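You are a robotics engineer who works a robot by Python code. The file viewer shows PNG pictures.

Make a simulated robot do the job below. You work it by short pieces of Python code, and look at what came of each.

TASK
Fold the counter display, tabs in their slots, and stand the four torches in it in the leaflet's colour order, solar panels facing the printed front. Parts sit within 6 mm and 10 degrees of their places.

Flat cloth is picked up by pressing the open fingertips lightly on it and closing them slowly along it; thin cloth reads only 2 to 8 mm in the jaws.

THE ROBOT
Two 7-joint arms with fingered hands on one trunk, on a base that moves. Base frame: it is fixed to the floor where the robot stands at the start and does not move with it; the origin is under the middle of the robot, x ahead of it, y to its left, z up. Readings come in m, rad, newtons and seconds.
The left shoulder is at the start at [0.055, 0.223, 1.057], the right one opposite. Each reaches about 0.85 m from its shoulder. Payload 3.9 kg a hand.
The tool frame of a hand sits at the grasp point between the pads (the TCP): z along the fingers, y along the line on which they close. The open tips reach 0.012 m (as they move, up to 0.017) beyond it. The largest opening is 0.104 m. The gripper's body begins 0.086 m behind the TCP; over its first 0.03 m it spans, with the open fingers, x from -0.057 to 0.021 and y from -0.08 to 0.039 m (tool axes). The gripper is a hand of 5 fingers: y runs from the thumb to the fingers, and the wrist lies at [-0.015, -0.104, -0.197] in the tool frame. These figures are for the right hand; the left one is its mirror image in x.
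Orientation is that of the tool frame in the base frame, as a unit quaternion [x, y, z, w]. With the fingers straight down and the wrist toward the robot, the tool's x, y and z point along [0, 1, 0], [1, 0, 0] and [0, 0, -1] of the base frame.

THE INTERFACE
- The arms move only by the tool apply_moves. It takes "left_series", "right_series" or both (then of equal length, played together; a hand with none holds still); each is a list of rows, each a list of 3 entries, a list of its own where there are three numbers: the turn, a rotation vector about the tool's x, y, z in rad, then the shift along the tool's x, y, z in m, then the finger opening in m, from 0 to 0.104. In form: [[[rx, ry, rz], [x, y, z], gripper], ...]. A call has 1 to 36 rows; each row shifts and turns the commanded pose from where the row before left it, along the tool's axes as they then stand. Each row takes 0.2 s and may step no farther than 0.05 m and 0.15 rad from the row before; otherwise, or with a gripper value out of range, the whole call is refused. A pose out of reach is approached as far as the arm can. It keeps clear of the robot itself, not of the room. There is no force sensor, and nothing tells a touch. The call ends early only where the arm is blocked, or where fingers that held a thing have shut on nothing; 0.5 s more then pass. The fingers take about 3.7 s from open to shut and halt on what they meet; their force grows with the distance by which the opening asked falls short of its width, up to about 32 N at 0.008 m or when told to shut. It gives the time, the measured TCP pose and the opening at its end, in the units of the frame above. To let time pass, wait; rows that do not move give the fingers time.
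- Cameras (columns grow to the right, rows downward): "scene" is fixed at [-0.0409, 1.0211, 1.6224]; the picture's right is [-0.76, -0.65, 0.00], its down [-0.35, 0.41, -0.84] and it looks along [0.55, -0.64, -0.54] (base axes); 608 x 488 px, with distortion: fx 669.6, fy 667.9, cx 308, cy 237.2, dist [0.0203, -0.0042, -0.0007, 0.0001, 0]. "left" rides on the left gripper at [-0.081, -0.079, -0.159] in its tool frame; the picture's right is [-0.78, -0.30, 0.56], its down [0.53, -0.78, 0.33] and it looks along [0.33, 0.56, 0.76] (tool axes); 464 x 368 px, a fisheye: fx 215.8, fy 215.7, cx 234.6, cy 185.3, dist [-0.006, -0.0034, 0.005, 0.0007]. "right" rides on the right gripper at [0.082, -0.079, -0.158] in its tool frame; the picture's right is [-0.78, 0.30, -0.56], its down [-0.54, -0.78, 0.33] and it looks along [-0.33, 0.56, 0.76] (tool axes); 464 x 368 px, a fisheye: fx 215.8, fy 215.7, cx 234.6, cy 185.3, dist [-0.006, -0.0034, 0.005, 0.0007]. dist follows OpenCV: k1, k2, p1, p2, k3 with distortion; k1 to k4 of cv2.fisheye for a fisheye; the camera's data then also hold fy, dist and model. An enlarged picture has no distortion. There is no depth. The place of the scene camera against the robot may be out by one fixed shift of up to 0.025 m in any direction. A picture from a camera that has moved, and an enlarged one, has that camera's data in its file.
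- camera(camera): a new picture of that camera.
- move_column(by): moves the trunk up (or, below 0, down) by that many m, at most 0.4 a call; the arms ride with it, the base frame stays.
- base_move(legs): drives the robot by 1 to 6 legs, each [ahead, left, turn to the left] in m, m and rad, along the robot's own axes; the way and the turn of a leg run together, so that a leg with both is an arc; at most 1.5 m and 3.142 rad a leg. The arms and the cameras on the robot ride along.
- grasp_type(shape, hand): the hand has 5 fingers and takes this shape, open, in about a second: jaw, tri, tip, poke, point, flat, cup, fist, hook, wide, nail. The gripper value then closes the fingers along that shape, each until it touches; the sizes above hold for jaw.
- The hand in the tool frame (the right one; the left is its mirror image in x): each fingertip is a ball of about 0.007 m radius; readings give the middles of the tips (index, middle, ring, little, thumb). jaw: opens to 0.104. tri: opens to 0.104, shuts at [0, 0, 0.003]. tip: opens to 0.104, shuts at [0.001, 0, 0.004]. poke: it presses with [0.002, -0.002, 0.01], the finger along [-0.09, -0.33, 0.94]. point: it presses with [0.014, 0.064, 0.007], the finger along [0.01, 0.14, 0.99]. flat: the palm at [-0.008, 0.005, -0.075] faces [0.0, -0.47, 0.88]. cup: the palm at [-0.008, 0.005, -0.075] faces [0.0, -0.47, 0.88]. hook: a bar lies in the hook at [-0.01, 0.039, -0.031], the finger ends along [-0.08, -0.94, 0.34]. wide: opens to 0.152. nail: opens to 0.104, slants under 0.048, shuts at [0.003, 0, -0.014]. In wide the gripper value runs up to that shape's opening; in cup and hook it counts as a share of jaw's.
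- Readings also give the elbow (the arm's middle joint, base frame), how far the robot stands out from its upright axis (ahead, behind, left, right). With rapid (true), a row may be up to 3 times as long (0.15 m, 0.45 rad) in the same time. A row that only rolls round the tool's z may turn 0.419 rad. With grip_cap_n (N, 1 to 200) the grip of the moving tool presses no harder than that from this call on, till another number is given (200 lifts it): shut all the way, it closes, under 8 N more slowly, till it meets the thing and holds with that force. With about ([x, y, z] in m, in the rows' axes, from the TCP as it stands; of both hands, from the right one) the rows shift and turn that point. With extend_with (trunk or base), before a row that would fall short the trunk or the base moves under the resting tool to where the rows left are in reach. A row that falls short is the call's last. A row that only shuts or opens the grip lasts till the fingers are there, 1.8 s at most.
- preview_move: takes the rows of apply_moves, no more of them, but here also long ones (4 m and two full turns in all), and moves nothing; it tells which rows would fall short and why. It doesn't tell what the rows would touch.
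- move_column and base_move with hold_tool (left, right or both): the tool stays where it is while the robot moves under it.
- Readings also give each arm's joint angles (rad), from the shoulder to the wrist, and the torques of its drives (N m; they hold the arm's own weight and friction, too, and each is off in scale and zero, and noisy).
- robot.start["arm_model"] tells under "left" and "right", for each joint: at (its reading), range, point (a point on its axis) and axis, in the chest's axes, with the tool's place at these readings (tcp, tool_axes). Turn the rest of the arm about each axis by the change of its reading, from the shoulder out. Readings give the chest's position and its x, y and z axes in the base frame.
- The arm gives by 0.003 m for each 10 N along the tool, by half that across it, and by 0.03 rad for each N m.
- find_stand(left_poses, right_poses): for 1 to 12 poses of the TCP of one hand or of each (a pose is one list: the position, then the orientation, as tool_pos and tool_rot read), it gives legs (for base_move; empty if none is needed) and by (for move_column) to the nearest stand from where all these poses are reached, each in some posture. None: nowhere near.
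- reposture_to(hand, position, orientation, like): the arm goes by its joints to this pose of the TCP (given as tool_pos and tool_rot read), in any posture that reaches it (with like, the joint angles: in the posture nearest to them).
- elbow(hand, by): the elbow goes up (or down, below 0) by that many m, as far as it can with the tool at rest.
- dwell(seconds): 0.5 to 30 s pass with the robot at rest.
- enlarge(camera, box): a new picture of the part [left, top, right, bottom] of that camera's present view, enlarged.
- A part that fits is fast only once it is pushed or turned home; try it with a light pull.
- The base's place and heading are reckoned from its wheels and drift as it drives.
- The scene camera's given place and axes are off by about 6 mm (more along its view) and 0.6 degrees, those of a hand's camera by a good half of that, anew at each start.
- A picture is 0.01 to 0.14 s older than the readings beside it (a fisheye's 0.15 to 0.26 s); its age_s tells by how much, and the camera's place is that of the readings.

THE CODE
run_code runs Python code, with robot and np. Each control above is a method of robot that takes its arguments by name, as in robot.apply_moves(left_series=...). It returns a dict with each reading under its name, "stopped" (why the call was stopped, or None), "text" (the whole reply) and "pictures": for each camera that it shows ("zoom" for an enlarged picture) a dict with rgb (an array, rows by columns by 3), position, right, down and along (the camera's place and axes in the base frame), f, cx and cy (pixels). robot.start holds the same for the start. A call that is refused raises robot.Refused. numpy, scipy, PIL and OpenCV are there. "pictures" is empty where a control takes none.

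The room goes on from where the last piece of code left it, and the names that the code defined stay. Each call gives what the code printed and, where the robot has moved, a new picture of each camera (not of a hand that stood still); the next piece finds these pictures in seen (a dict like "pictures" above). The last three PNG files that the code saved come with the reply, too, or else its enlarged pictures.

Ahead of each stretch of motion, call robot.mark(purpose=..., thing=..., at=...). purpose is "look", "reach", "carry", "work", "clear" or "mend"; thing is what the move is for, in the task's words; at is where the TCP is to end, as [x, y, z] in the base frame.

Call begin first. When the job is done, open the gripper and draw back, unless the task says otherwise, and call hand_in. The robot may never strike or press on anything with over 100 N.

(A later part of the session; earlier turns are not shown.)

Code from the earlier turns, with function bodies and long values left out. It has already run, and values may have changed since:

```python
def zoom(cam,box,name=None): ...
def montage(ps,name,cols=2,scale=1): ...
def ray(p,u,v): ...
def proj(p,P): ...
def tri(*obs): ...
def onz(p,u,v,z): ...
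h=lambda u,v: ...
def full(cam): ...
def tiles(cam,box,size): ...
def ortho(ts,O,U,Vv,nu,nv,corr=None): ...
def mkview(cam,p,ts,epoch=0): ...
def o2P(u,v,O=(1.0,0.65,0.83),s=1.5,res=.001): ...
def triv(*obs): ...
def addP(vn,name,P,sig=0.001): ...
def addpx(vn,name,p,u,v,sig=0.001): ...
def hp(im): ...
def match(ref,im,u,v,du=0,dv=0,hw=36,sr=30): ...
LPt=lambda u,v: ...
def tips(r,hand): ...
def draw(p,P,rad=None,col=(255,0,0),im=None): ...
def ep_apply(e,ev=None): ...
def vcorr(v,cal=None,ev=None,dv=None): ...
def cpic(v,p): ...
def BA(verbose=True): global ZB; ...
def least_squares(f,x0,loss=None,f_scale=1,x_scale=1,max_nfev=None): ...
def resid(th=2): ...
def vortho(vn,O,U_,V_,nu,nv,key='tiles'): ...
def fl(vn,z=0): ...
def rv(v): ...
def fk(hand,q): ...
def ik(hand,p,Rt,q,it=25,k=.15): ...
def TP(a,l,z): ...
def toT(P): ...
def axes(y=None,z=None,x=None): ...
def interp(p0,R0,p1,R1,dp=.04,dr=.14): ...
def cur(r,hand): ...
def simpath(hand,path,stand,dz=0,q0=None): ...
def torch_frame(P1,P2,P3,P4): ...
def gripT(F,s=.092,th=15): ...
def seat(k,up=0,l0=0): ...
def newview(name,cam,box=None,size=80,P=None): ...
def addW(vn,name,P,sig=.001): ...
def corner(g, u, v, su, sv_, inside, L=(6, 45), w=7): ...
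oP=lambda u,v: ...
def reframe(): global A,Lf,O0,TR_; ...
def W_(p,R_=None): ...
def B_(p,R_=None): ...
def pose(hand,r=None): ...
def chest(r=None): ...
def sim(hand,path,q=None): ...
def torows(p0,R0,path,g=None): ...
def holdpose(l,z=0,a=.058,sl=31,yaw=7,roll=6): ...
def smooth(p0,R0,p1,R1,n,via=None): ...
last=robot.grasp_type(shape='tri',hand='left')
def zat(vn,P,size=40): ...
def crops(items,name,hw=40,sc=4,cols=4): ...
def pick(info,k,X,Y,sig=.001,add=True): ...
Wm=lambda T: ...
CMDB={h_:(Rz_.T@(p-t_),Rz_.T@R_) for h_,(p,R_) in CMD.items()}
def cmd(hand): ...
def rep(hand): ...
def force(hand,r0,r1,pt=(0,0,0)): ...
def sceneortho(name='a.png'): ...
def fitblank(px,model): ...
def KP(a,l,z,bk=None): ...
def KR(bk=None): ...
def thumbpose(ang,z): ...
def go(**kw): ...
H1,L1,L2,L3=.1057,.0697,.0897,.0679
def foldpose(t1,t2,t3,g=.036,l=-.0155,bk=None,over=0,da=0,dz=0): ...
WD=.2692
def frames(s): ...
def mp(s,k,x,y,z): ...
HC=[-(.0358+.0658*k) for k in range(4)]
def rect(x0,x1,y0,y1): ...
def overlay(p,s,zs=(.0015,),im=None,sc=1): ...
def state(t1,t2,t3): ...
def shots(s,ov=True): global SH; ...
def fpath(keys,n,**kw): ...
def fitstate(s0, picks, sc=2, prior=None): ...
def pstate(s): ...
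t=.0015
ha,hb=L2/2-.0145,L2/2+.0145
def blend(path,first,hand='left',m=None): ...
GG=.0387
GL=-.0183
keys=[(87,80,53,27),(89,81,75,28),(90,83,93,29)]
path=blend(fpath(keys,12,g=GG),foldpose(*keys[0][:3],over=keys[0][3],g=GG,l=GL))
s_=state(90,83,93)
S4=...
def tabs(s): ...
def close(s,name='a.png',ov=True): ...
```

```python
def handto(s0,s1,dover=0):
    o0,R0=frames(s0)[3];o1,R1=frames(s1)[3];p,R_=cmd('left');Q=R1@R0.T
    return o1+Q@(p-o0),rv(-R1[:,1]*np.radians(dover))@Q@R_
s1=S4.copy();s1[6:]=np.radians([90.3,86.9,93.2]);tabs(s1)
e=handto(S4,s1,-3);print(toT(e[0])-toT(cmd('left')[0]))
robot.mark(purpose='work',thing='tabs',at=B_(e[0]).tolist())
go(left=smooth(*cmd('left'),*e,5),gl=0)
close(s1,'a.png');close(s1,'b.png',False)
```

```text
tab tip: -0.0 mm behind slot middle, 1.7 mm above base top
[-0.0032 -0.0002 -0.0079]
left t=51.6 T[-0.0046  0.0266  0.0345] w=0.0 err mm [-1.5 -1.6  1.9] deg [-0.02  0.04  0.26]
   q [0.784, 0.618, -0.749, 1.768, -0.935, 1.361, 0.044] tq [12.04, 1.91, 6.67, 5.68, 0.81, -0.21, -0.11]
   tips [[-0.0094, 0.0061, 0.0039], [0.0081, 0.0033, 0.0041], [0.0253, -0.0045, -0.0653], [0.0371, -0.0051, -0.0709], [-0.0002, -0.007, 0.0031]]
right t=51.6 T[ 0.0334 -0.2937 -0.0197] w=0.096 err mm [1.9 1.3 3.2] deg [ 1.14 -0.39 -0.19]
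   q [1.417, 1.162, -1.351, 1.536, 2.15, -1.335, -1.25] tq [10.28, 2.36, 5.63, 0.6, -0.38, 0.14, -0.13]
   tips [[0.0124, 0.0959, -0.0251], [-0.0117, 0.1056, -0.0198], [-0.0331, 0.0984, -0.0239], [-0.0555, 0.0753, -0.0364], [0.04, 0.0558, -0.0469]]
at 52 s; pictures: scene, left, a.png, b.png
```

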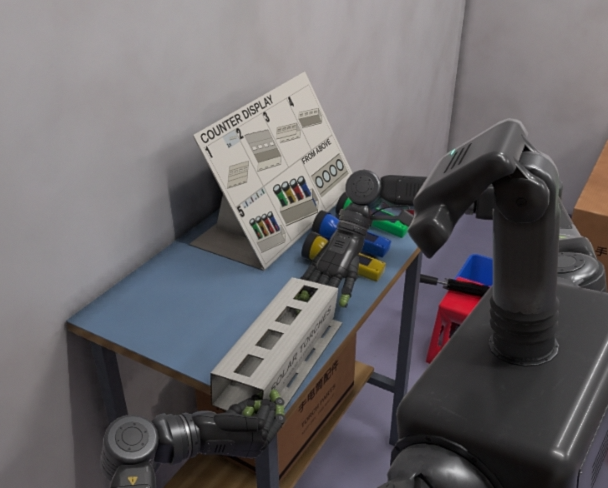

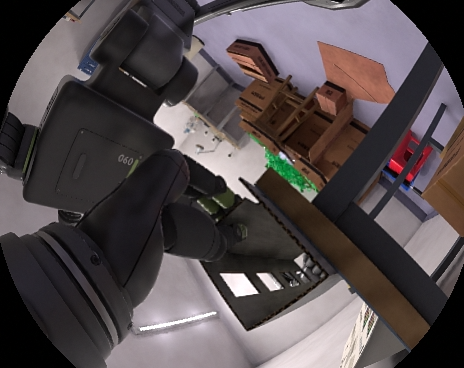

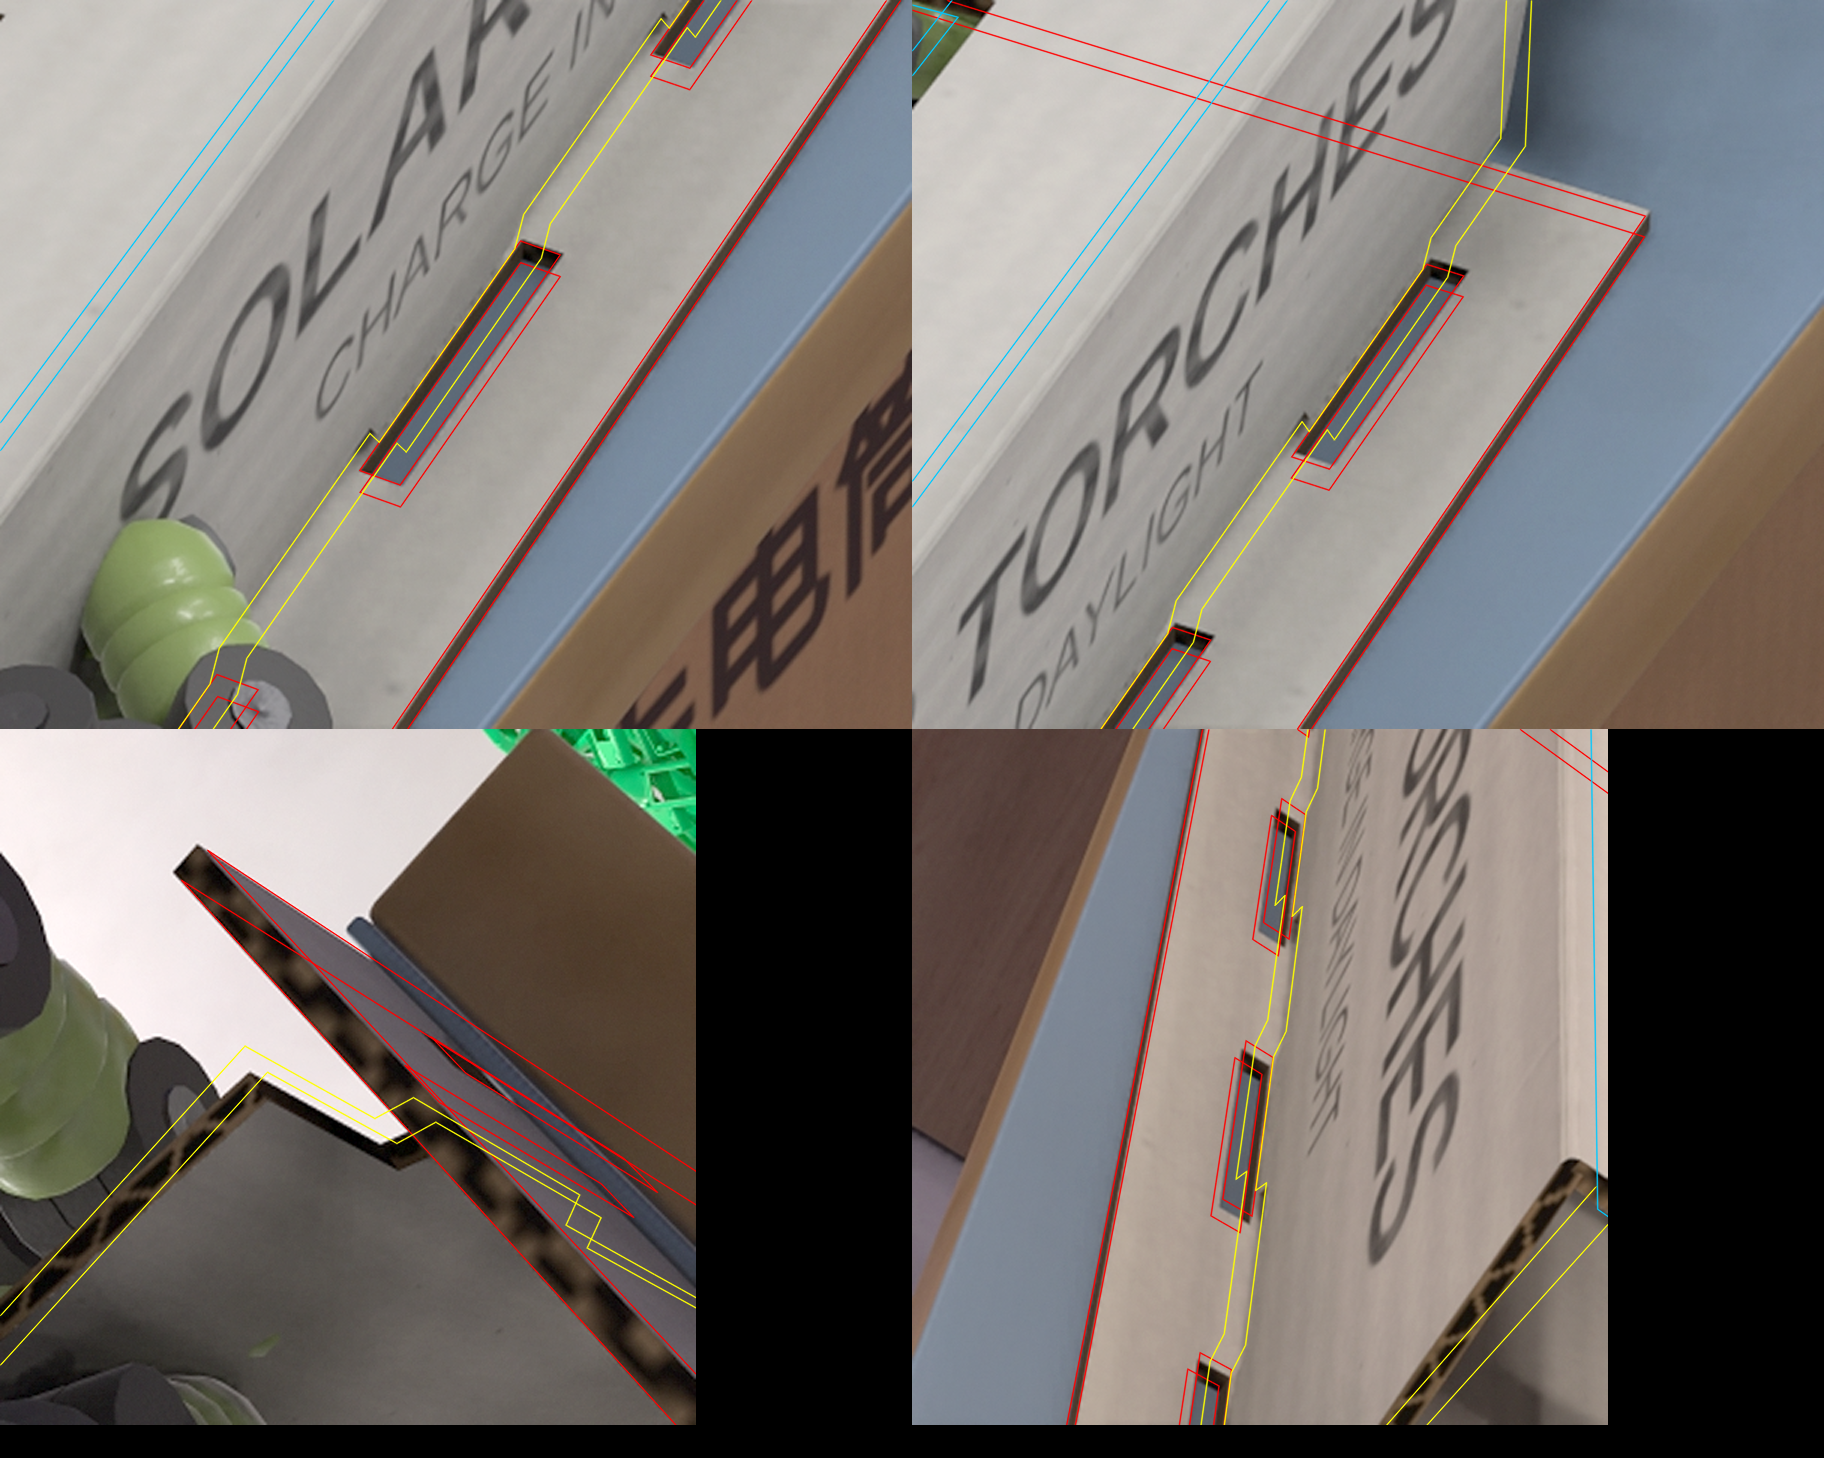

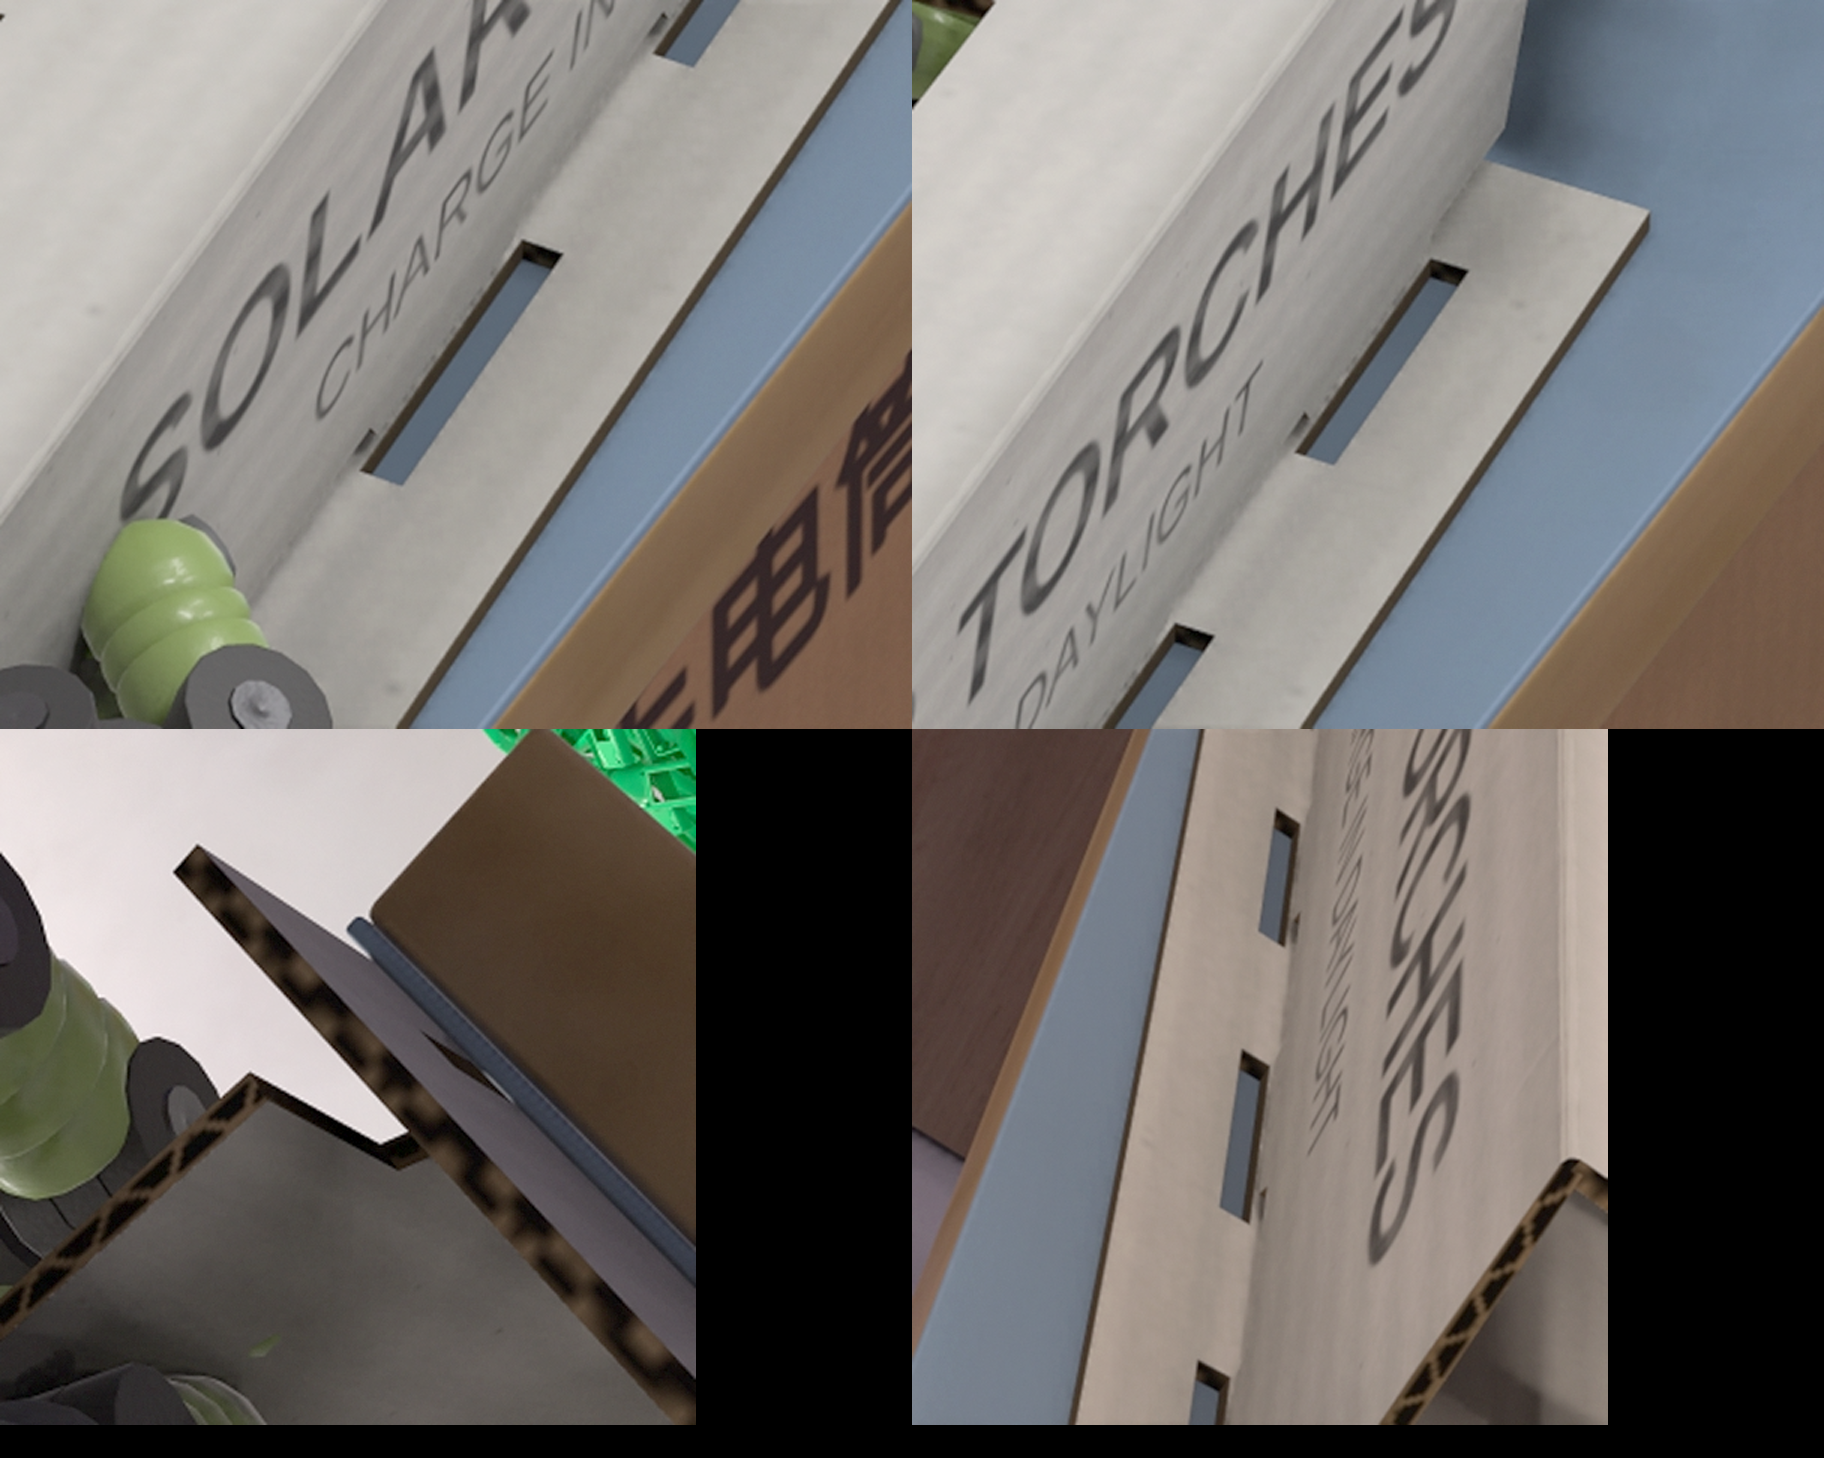

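```python
def nudge(roll=0,da=0,dz=0,dl=0,s=None):
    R0=frames(S4 if s is None else s)[0][1];p,R_=cmd('left')
    return p+R0@np.array([da,dl,dz]),rv(-R0[:,1]*np.radians(roll))@R_
e=nudge(-8.5,0,-.0015)
robot.mark(purpose='work',thing='tabs',at=B_(e[0]).tolist())
go(left=smooth(*cmd('left'),*e,4),gl=0)
s2=S4.copy();s2[0]-=.0006;s2[2]+=.002;s2[6:]=np.radians([90.3,87.4,92.7]);tabs(s2)
close(s2,'a.png');close(s2,'b.png',False)
```

```text
left t=53.0 T[-0.0034  0.025   0.0347] w=0.0 err mm [-0.3 -3.3  3.6] deg [0.11 0.1  0.23]
   q [0.771, 0.6, -0.75, 1.716, -0.855, 1.379, 0.103] tq [11.64, 2.28, 6.39, 5.56, 0.85, 0.21, -0.01]
   tips [[-0.0093, 0.0057, 0.0039], [0.0084, 0.0051, 0.0032], [0.0253, -0.0045, -0.0653], [0.0371, -0.0051, -0.0709], [0.0007, -0.0073, 0.0012]]
right t=53.0 T[ 0.0333 -0.2937 -0.0197] w=0.096 err mm [1.8 1.3 3.2] deg [ 1.14 -0.39 -0.19]
   q [1.417, 1.162, -1.351, 1.536, 2.15, -1.335, -1.25] tq [10.5, 2.08, 5.38, 0.31, -0.51, 0.1, -0.16]
   tips [[0.0124, 0.0959, -0.0251], [-0.0117, 0.1056, -0.0198], [-0.0331, 0.0984, -0.0239], [-0.0555, 0.0753, -0.0364], [0.04, 0.0558, -0.0469]]
 tab tip: -0.0 mm behind slot middle, 0.9 mm above base top
at 53 s; pictures: scene, left, a.png, b.png
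```

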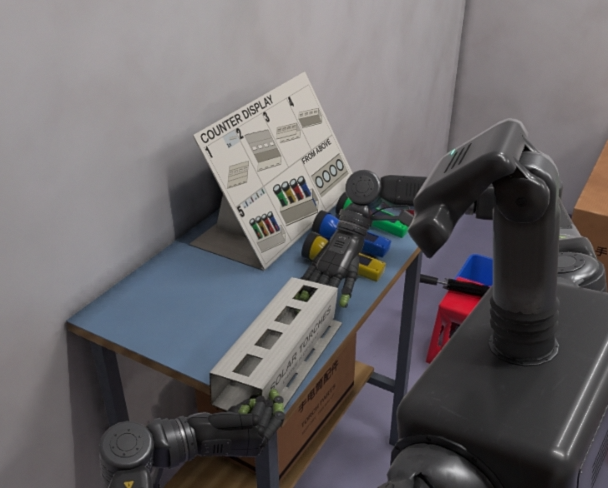

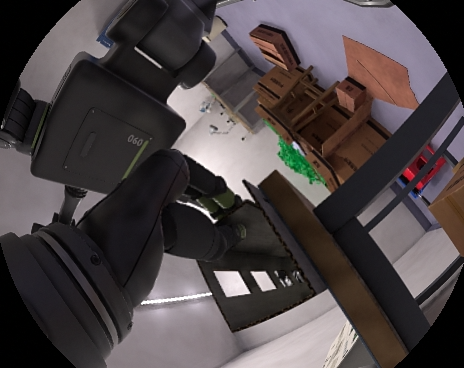

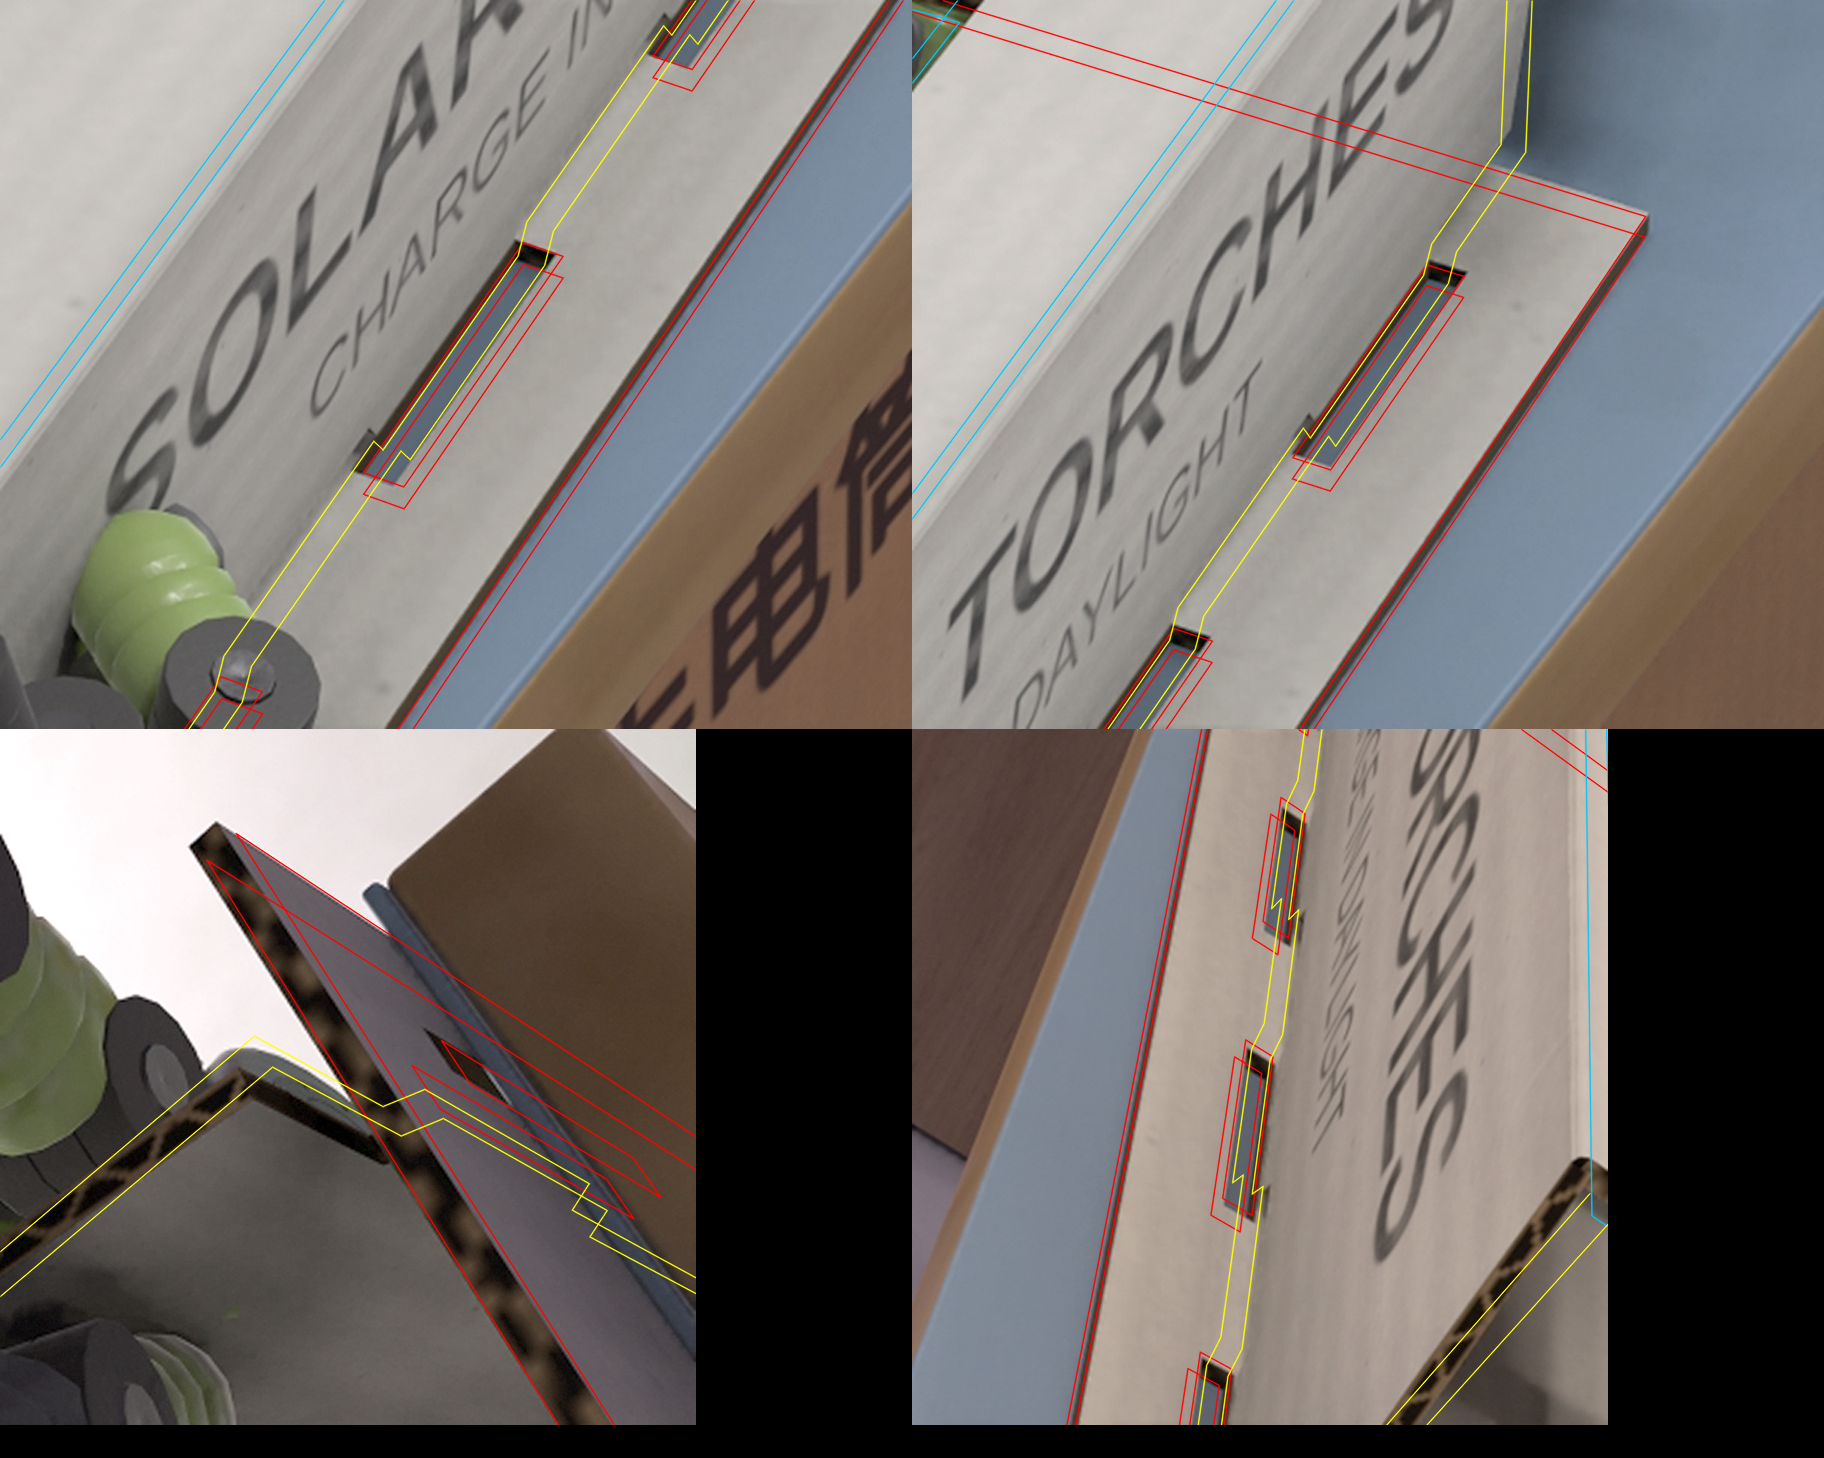

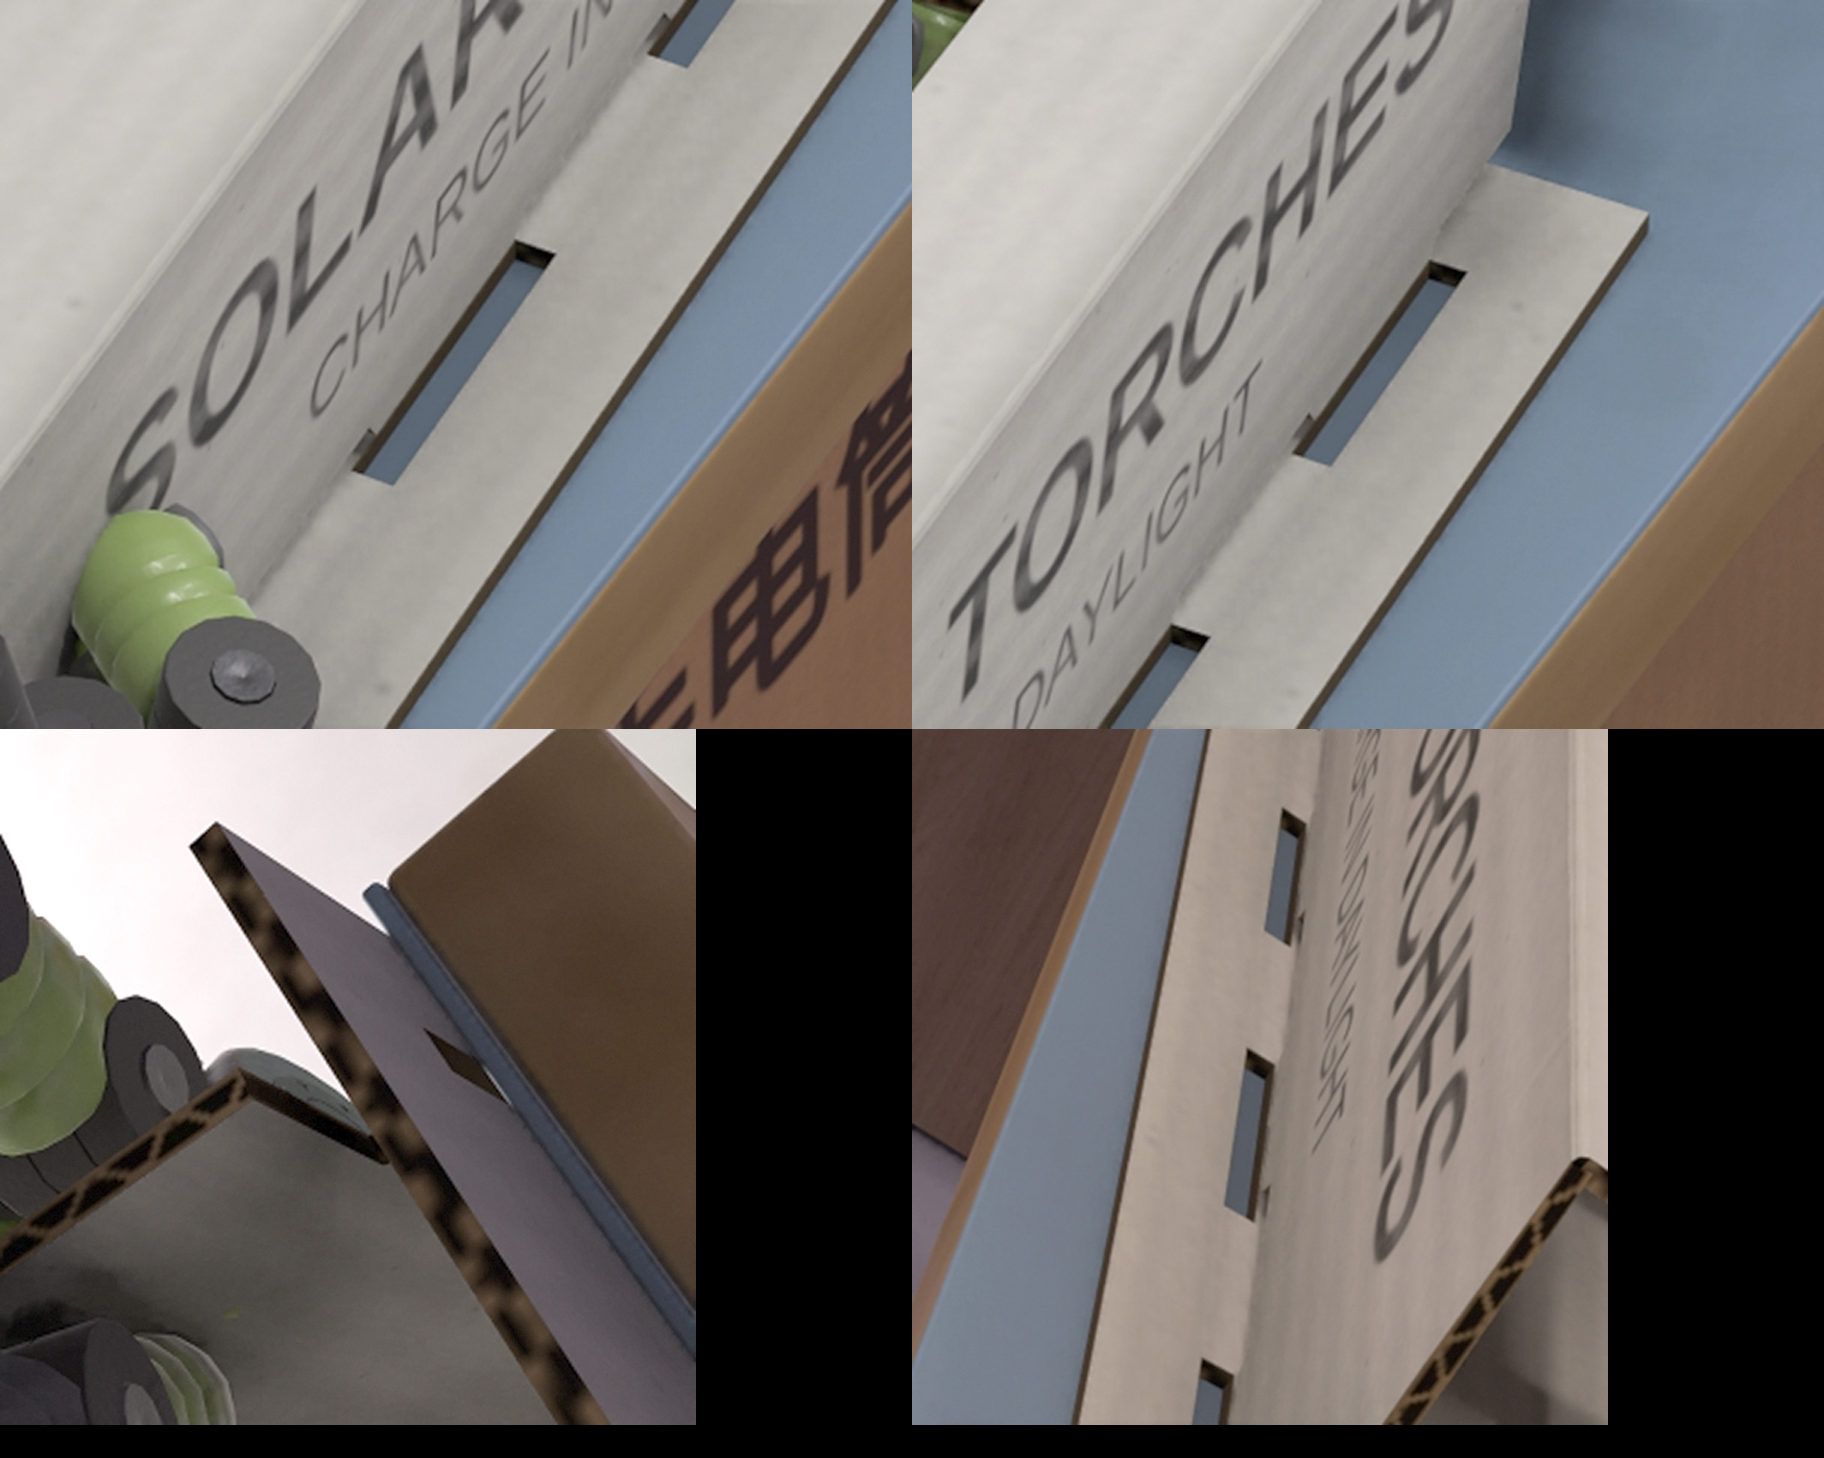

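```python
print(robot.preview_move(left_series=[[[0,0,0],[0,0,0],0]])['text']);print(CMDB['left'][0]+np.array(last['left_fingertips'])@CMDB['left'][1].T);print(tips(last,'left'))
e=nudge(-11,-.0005,-.001)
robot.mark(purpose='work',thing='tabs',at=B_(e[0]).tolist())
go(left=smooth(*cmd('left'),*e,5),gl=0)
s2=S4.copy();s2[6:]=np.radians([90.3,86.7,93.4]);tabs(s2)
close(s2,'a.png');close(s2,'b.png',False)
```

```text
every row is in reach
left fingertips at the last pose, as now bent (base frame): [[0.471, 0.519, 0.845], [0.469, 0.519, 0.863], [0.458, 0.587, 0.88], [0.456, 0.593, 0.892], [0.481, 0.524, 0.857]]
[[0.47   0.5206 0.8439]
 [0.4679 0.5209 0.8615]
 [0.4584 0.5892 0.8792]
 [0.456  0.5945 0.8909]
 [0.4805 0.526  0.8557]]
[[0.4704 0.5173 0.8475]
 [0.4683 0.5176 0.8651]
 [0.4586 0.5859 0.8829]
 [0.4561 0.5911 0.8946]
 [0.4808 0.5228 0.8593]]
left t=54.5 T[-0.0044  0.0259  0.0308] w=0.0 err mm [-0.8 -2.3  0.7] deg [-0.13 -0.29  0.16]
   q [0.738, 0.583, -0.752, 1.665, -0.759, 1.388, 0.171] tq [10.87, 2.52, 6.51, 6.01, 0.82, 0.09, -0.06]
   tips [[-0.009, 0.0045, 0.0039], [0.0059, 0.0044, 0.004], [0.0253, -0.0045, -0.0653], [0.0371, -0.0051, -0.0709], [0.0023, -0.0067, 0.0018]]
right t=54.5 T[ 0.0334 -0.2933 -0.0196] w=0.096 err mm [1.9 1.7 3.3] deg [ 1.14 -0.39 -0.19]
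   q [1.419, 1.161, -1.351, 1.536, 2.149, -1.335, -1.248] tq [10.11, 2.67, 5.54, -0.31, -0.56, 0.04, -0.1]
   tips [[0.0124, 0.0959, -0.0251], [-0.0117, 0.1056, -0.0198], [-0.0331, 0.0984, -0.0239], [-0.0555, 0.0753, -0.0364], [0.04, 0.0558, -0.0469]]
 tab tip: 0.0 mm behind slot middle, 2.0 mm above base top
at 55 s; pictures: scene, left, a.png, b.png
```

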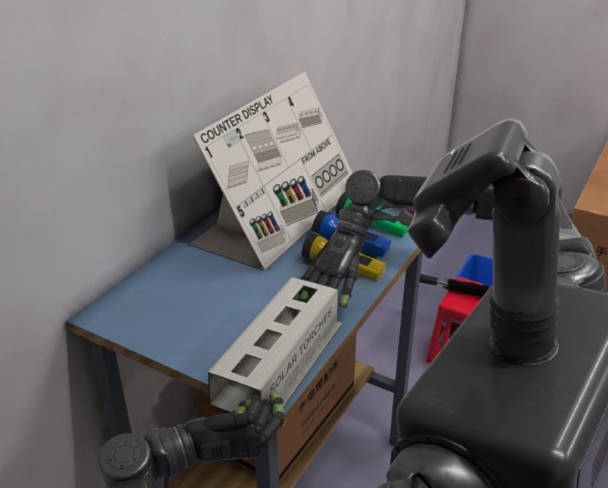

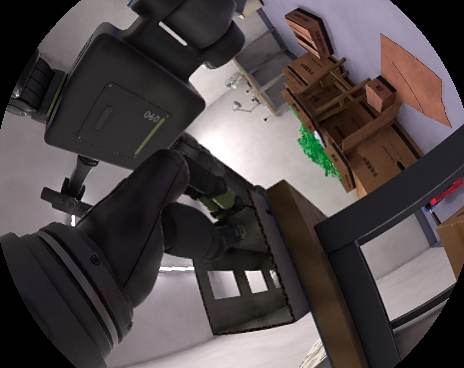

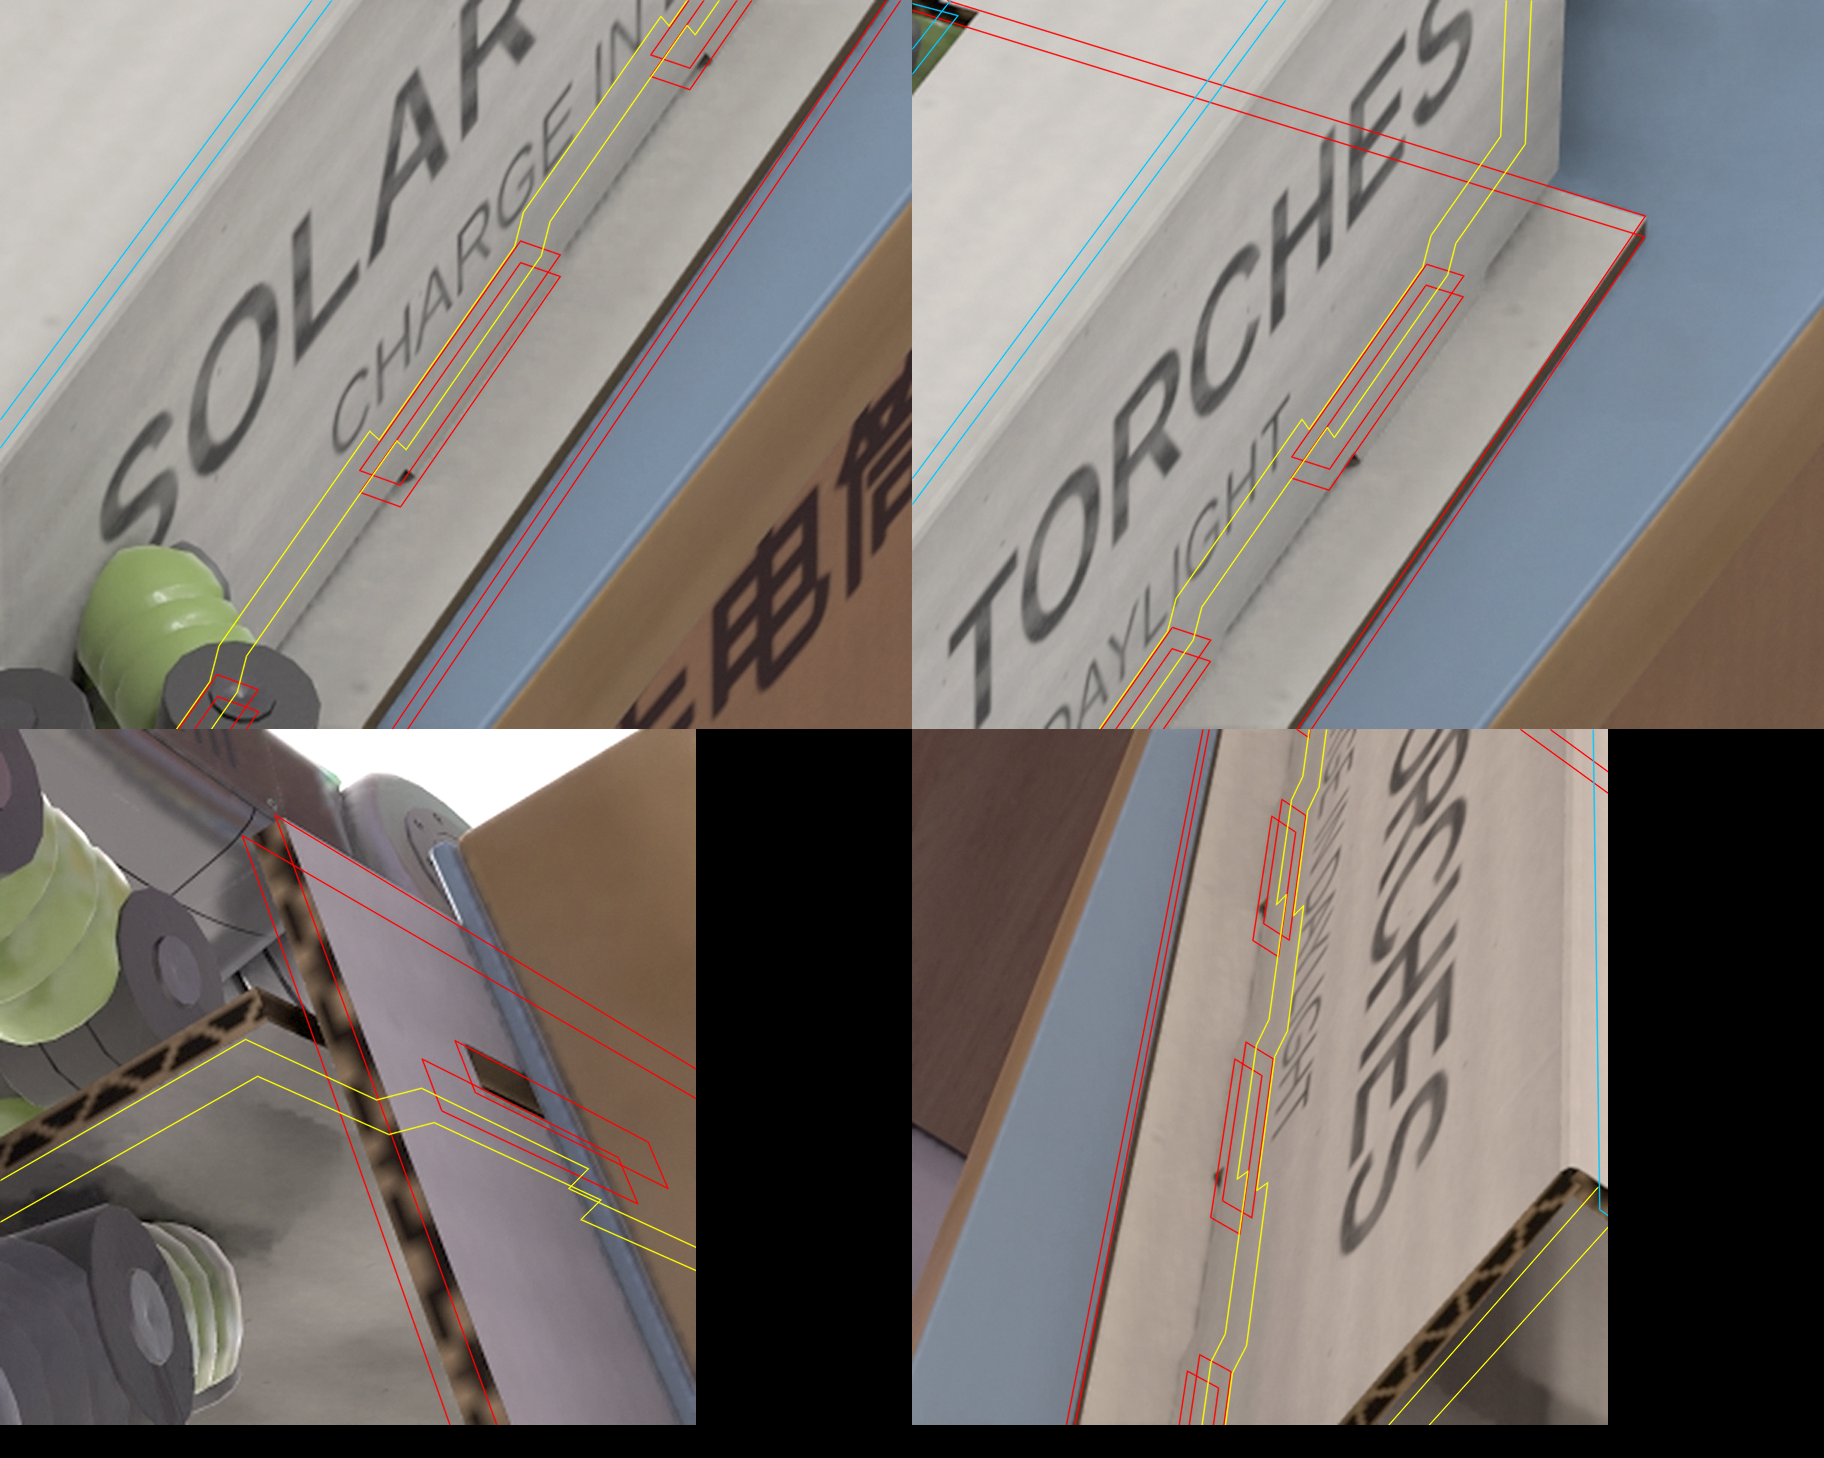

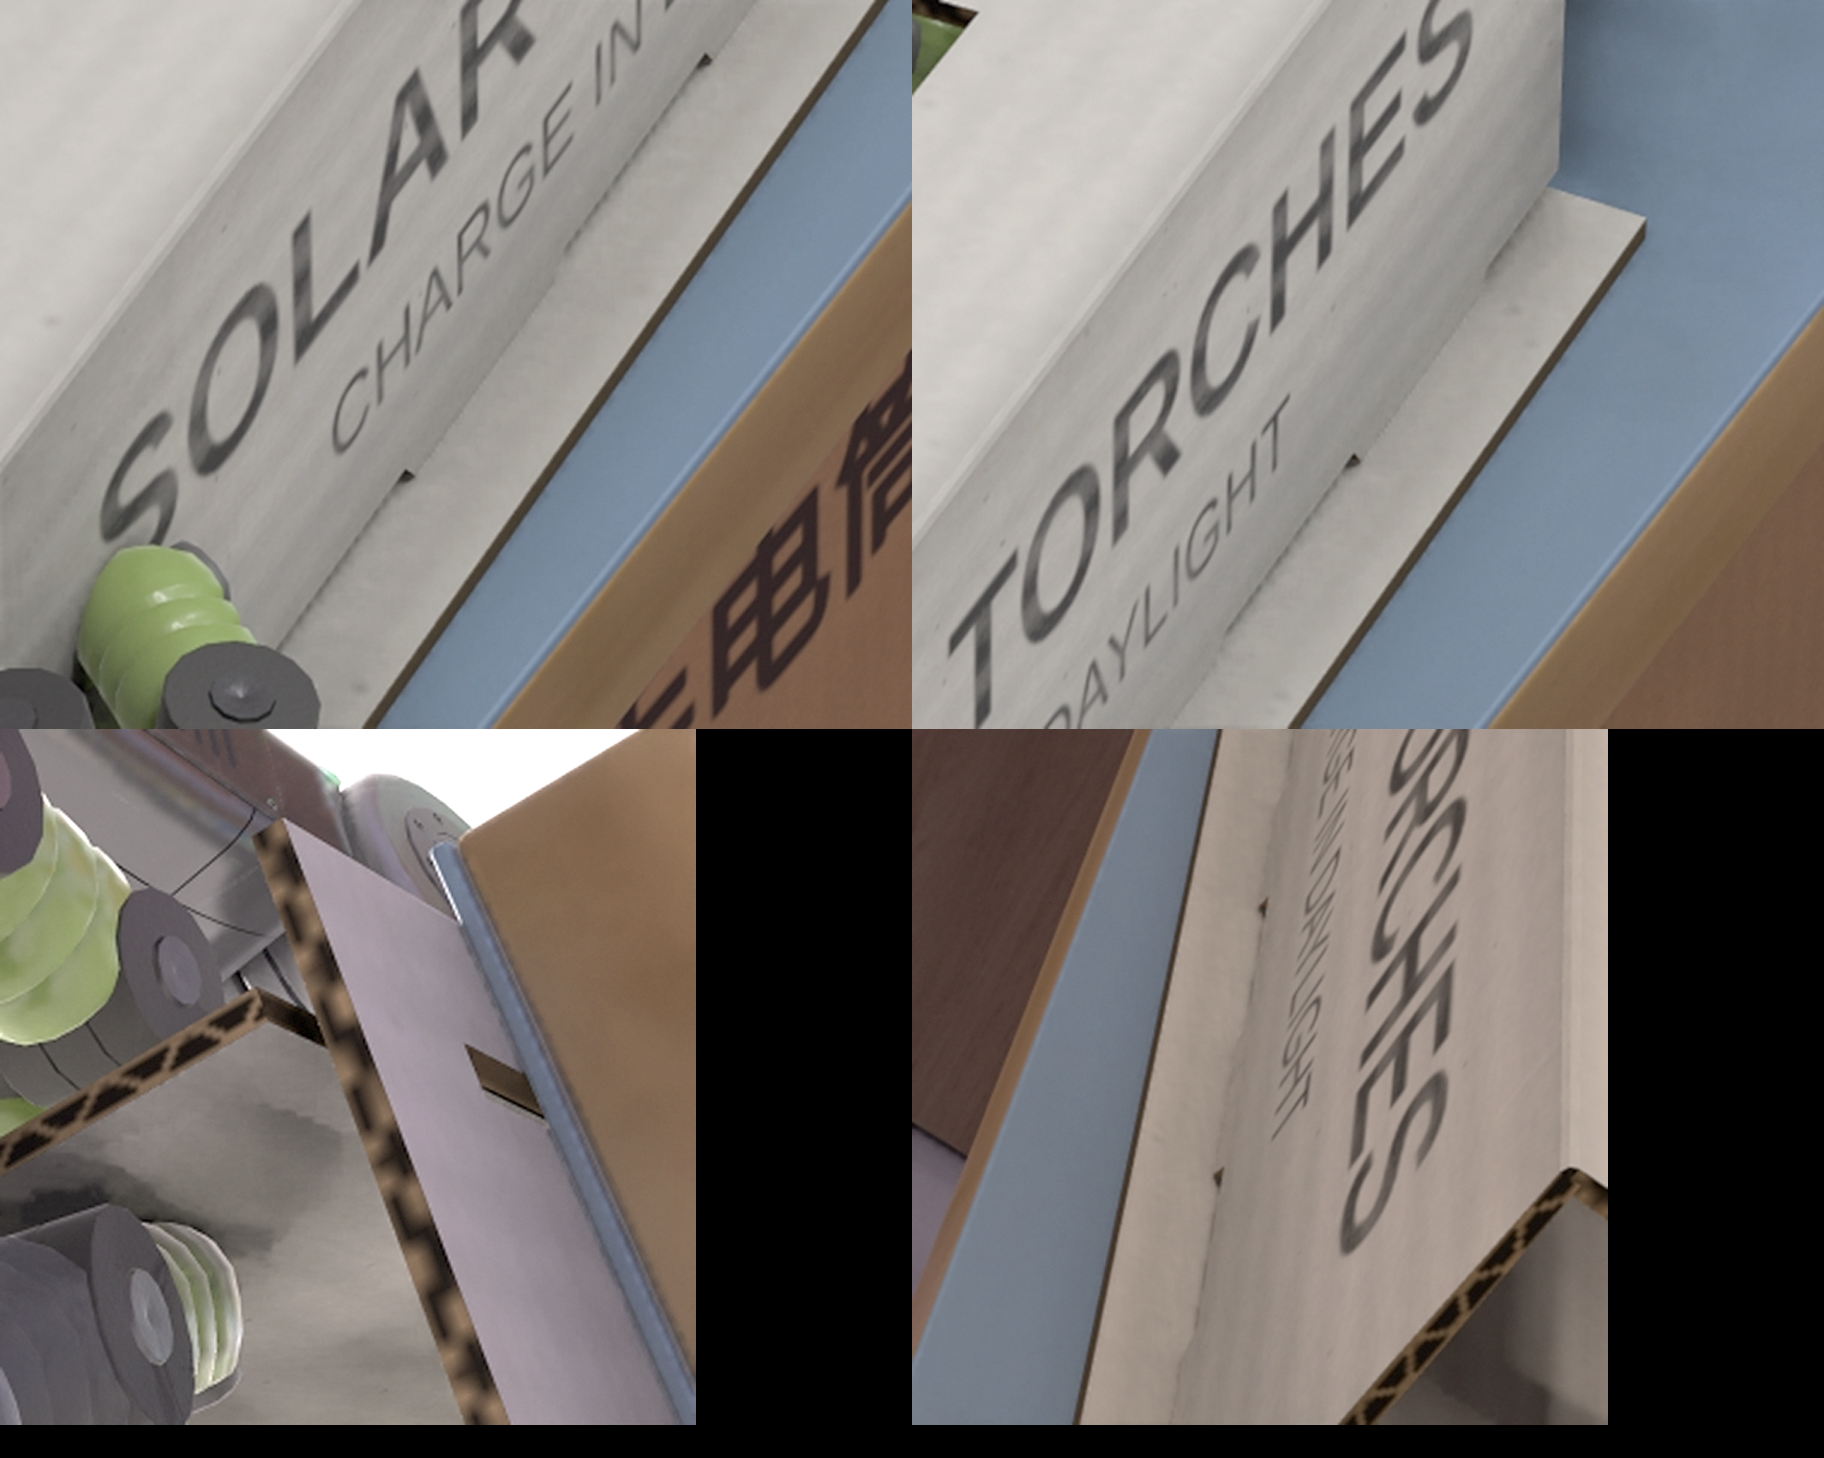

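```python
e=nudge(6.5,0,0)
robot.mark(purpose='work',thing='tabs',at=B_(e[0]).tolist())
go(left=smooth(*cmd('left'),*e,5),gl=0)
s2=S4.copy();s2[0]+=.003;s2[2]-=.0125;s2[6:]=np.radians([90.2,88,91.9]);tabs(s2)
close(s2,'a.png');close(s2,'b.png',False)
```

```text
left t=56.1 T[-0.003   0.0268  0.0305] w=0.0 err mm [ 0.6 -1.4  0.4] deg [0.   0.18 0.33]
   q [0.756, 0.595, -0.752, 1.691, -0.815, 1.382, 0.127] tq [11.39, 2.44, 7.16, 6.82, 1.02, 0.38, -0.04]
   tips [[-0.009, 0.0045, 0.0039], [0.0064, 0.0048, 0.0053], [0.0253, -0.0045, -0.0653], [0.0371, -0.0051, -0.0709], [0.0023, -0.0067, 0.0018]]
right t=56.1 T[ 0.0334 -0.2933 -0.0196] w=0.096 err mm [1.9 1.7 3.3] deg [ 1.14 -0.39 -0.19]
   q [1.419, 1.162, -1.351, 1.538, 2.149, -1.335, -1.248] tq [9.91, 2.95, 5.74, 0.05, -0.54, 0.01, -0.14]
   tips [[0.0124, 0.0959, -0.0251], [-0.0117, 0.1056, -0.0198], [-0.0331, 0.0984, -0.0239], [-0.0555, 0.0753, -0.0364], [0.04, 0.0558, -0.0469]]
 tab tip: -0.3 mm behind slot middle, 0.1 mm above base top
at 56 s; pictures: scene, left, a.png, b.png
```

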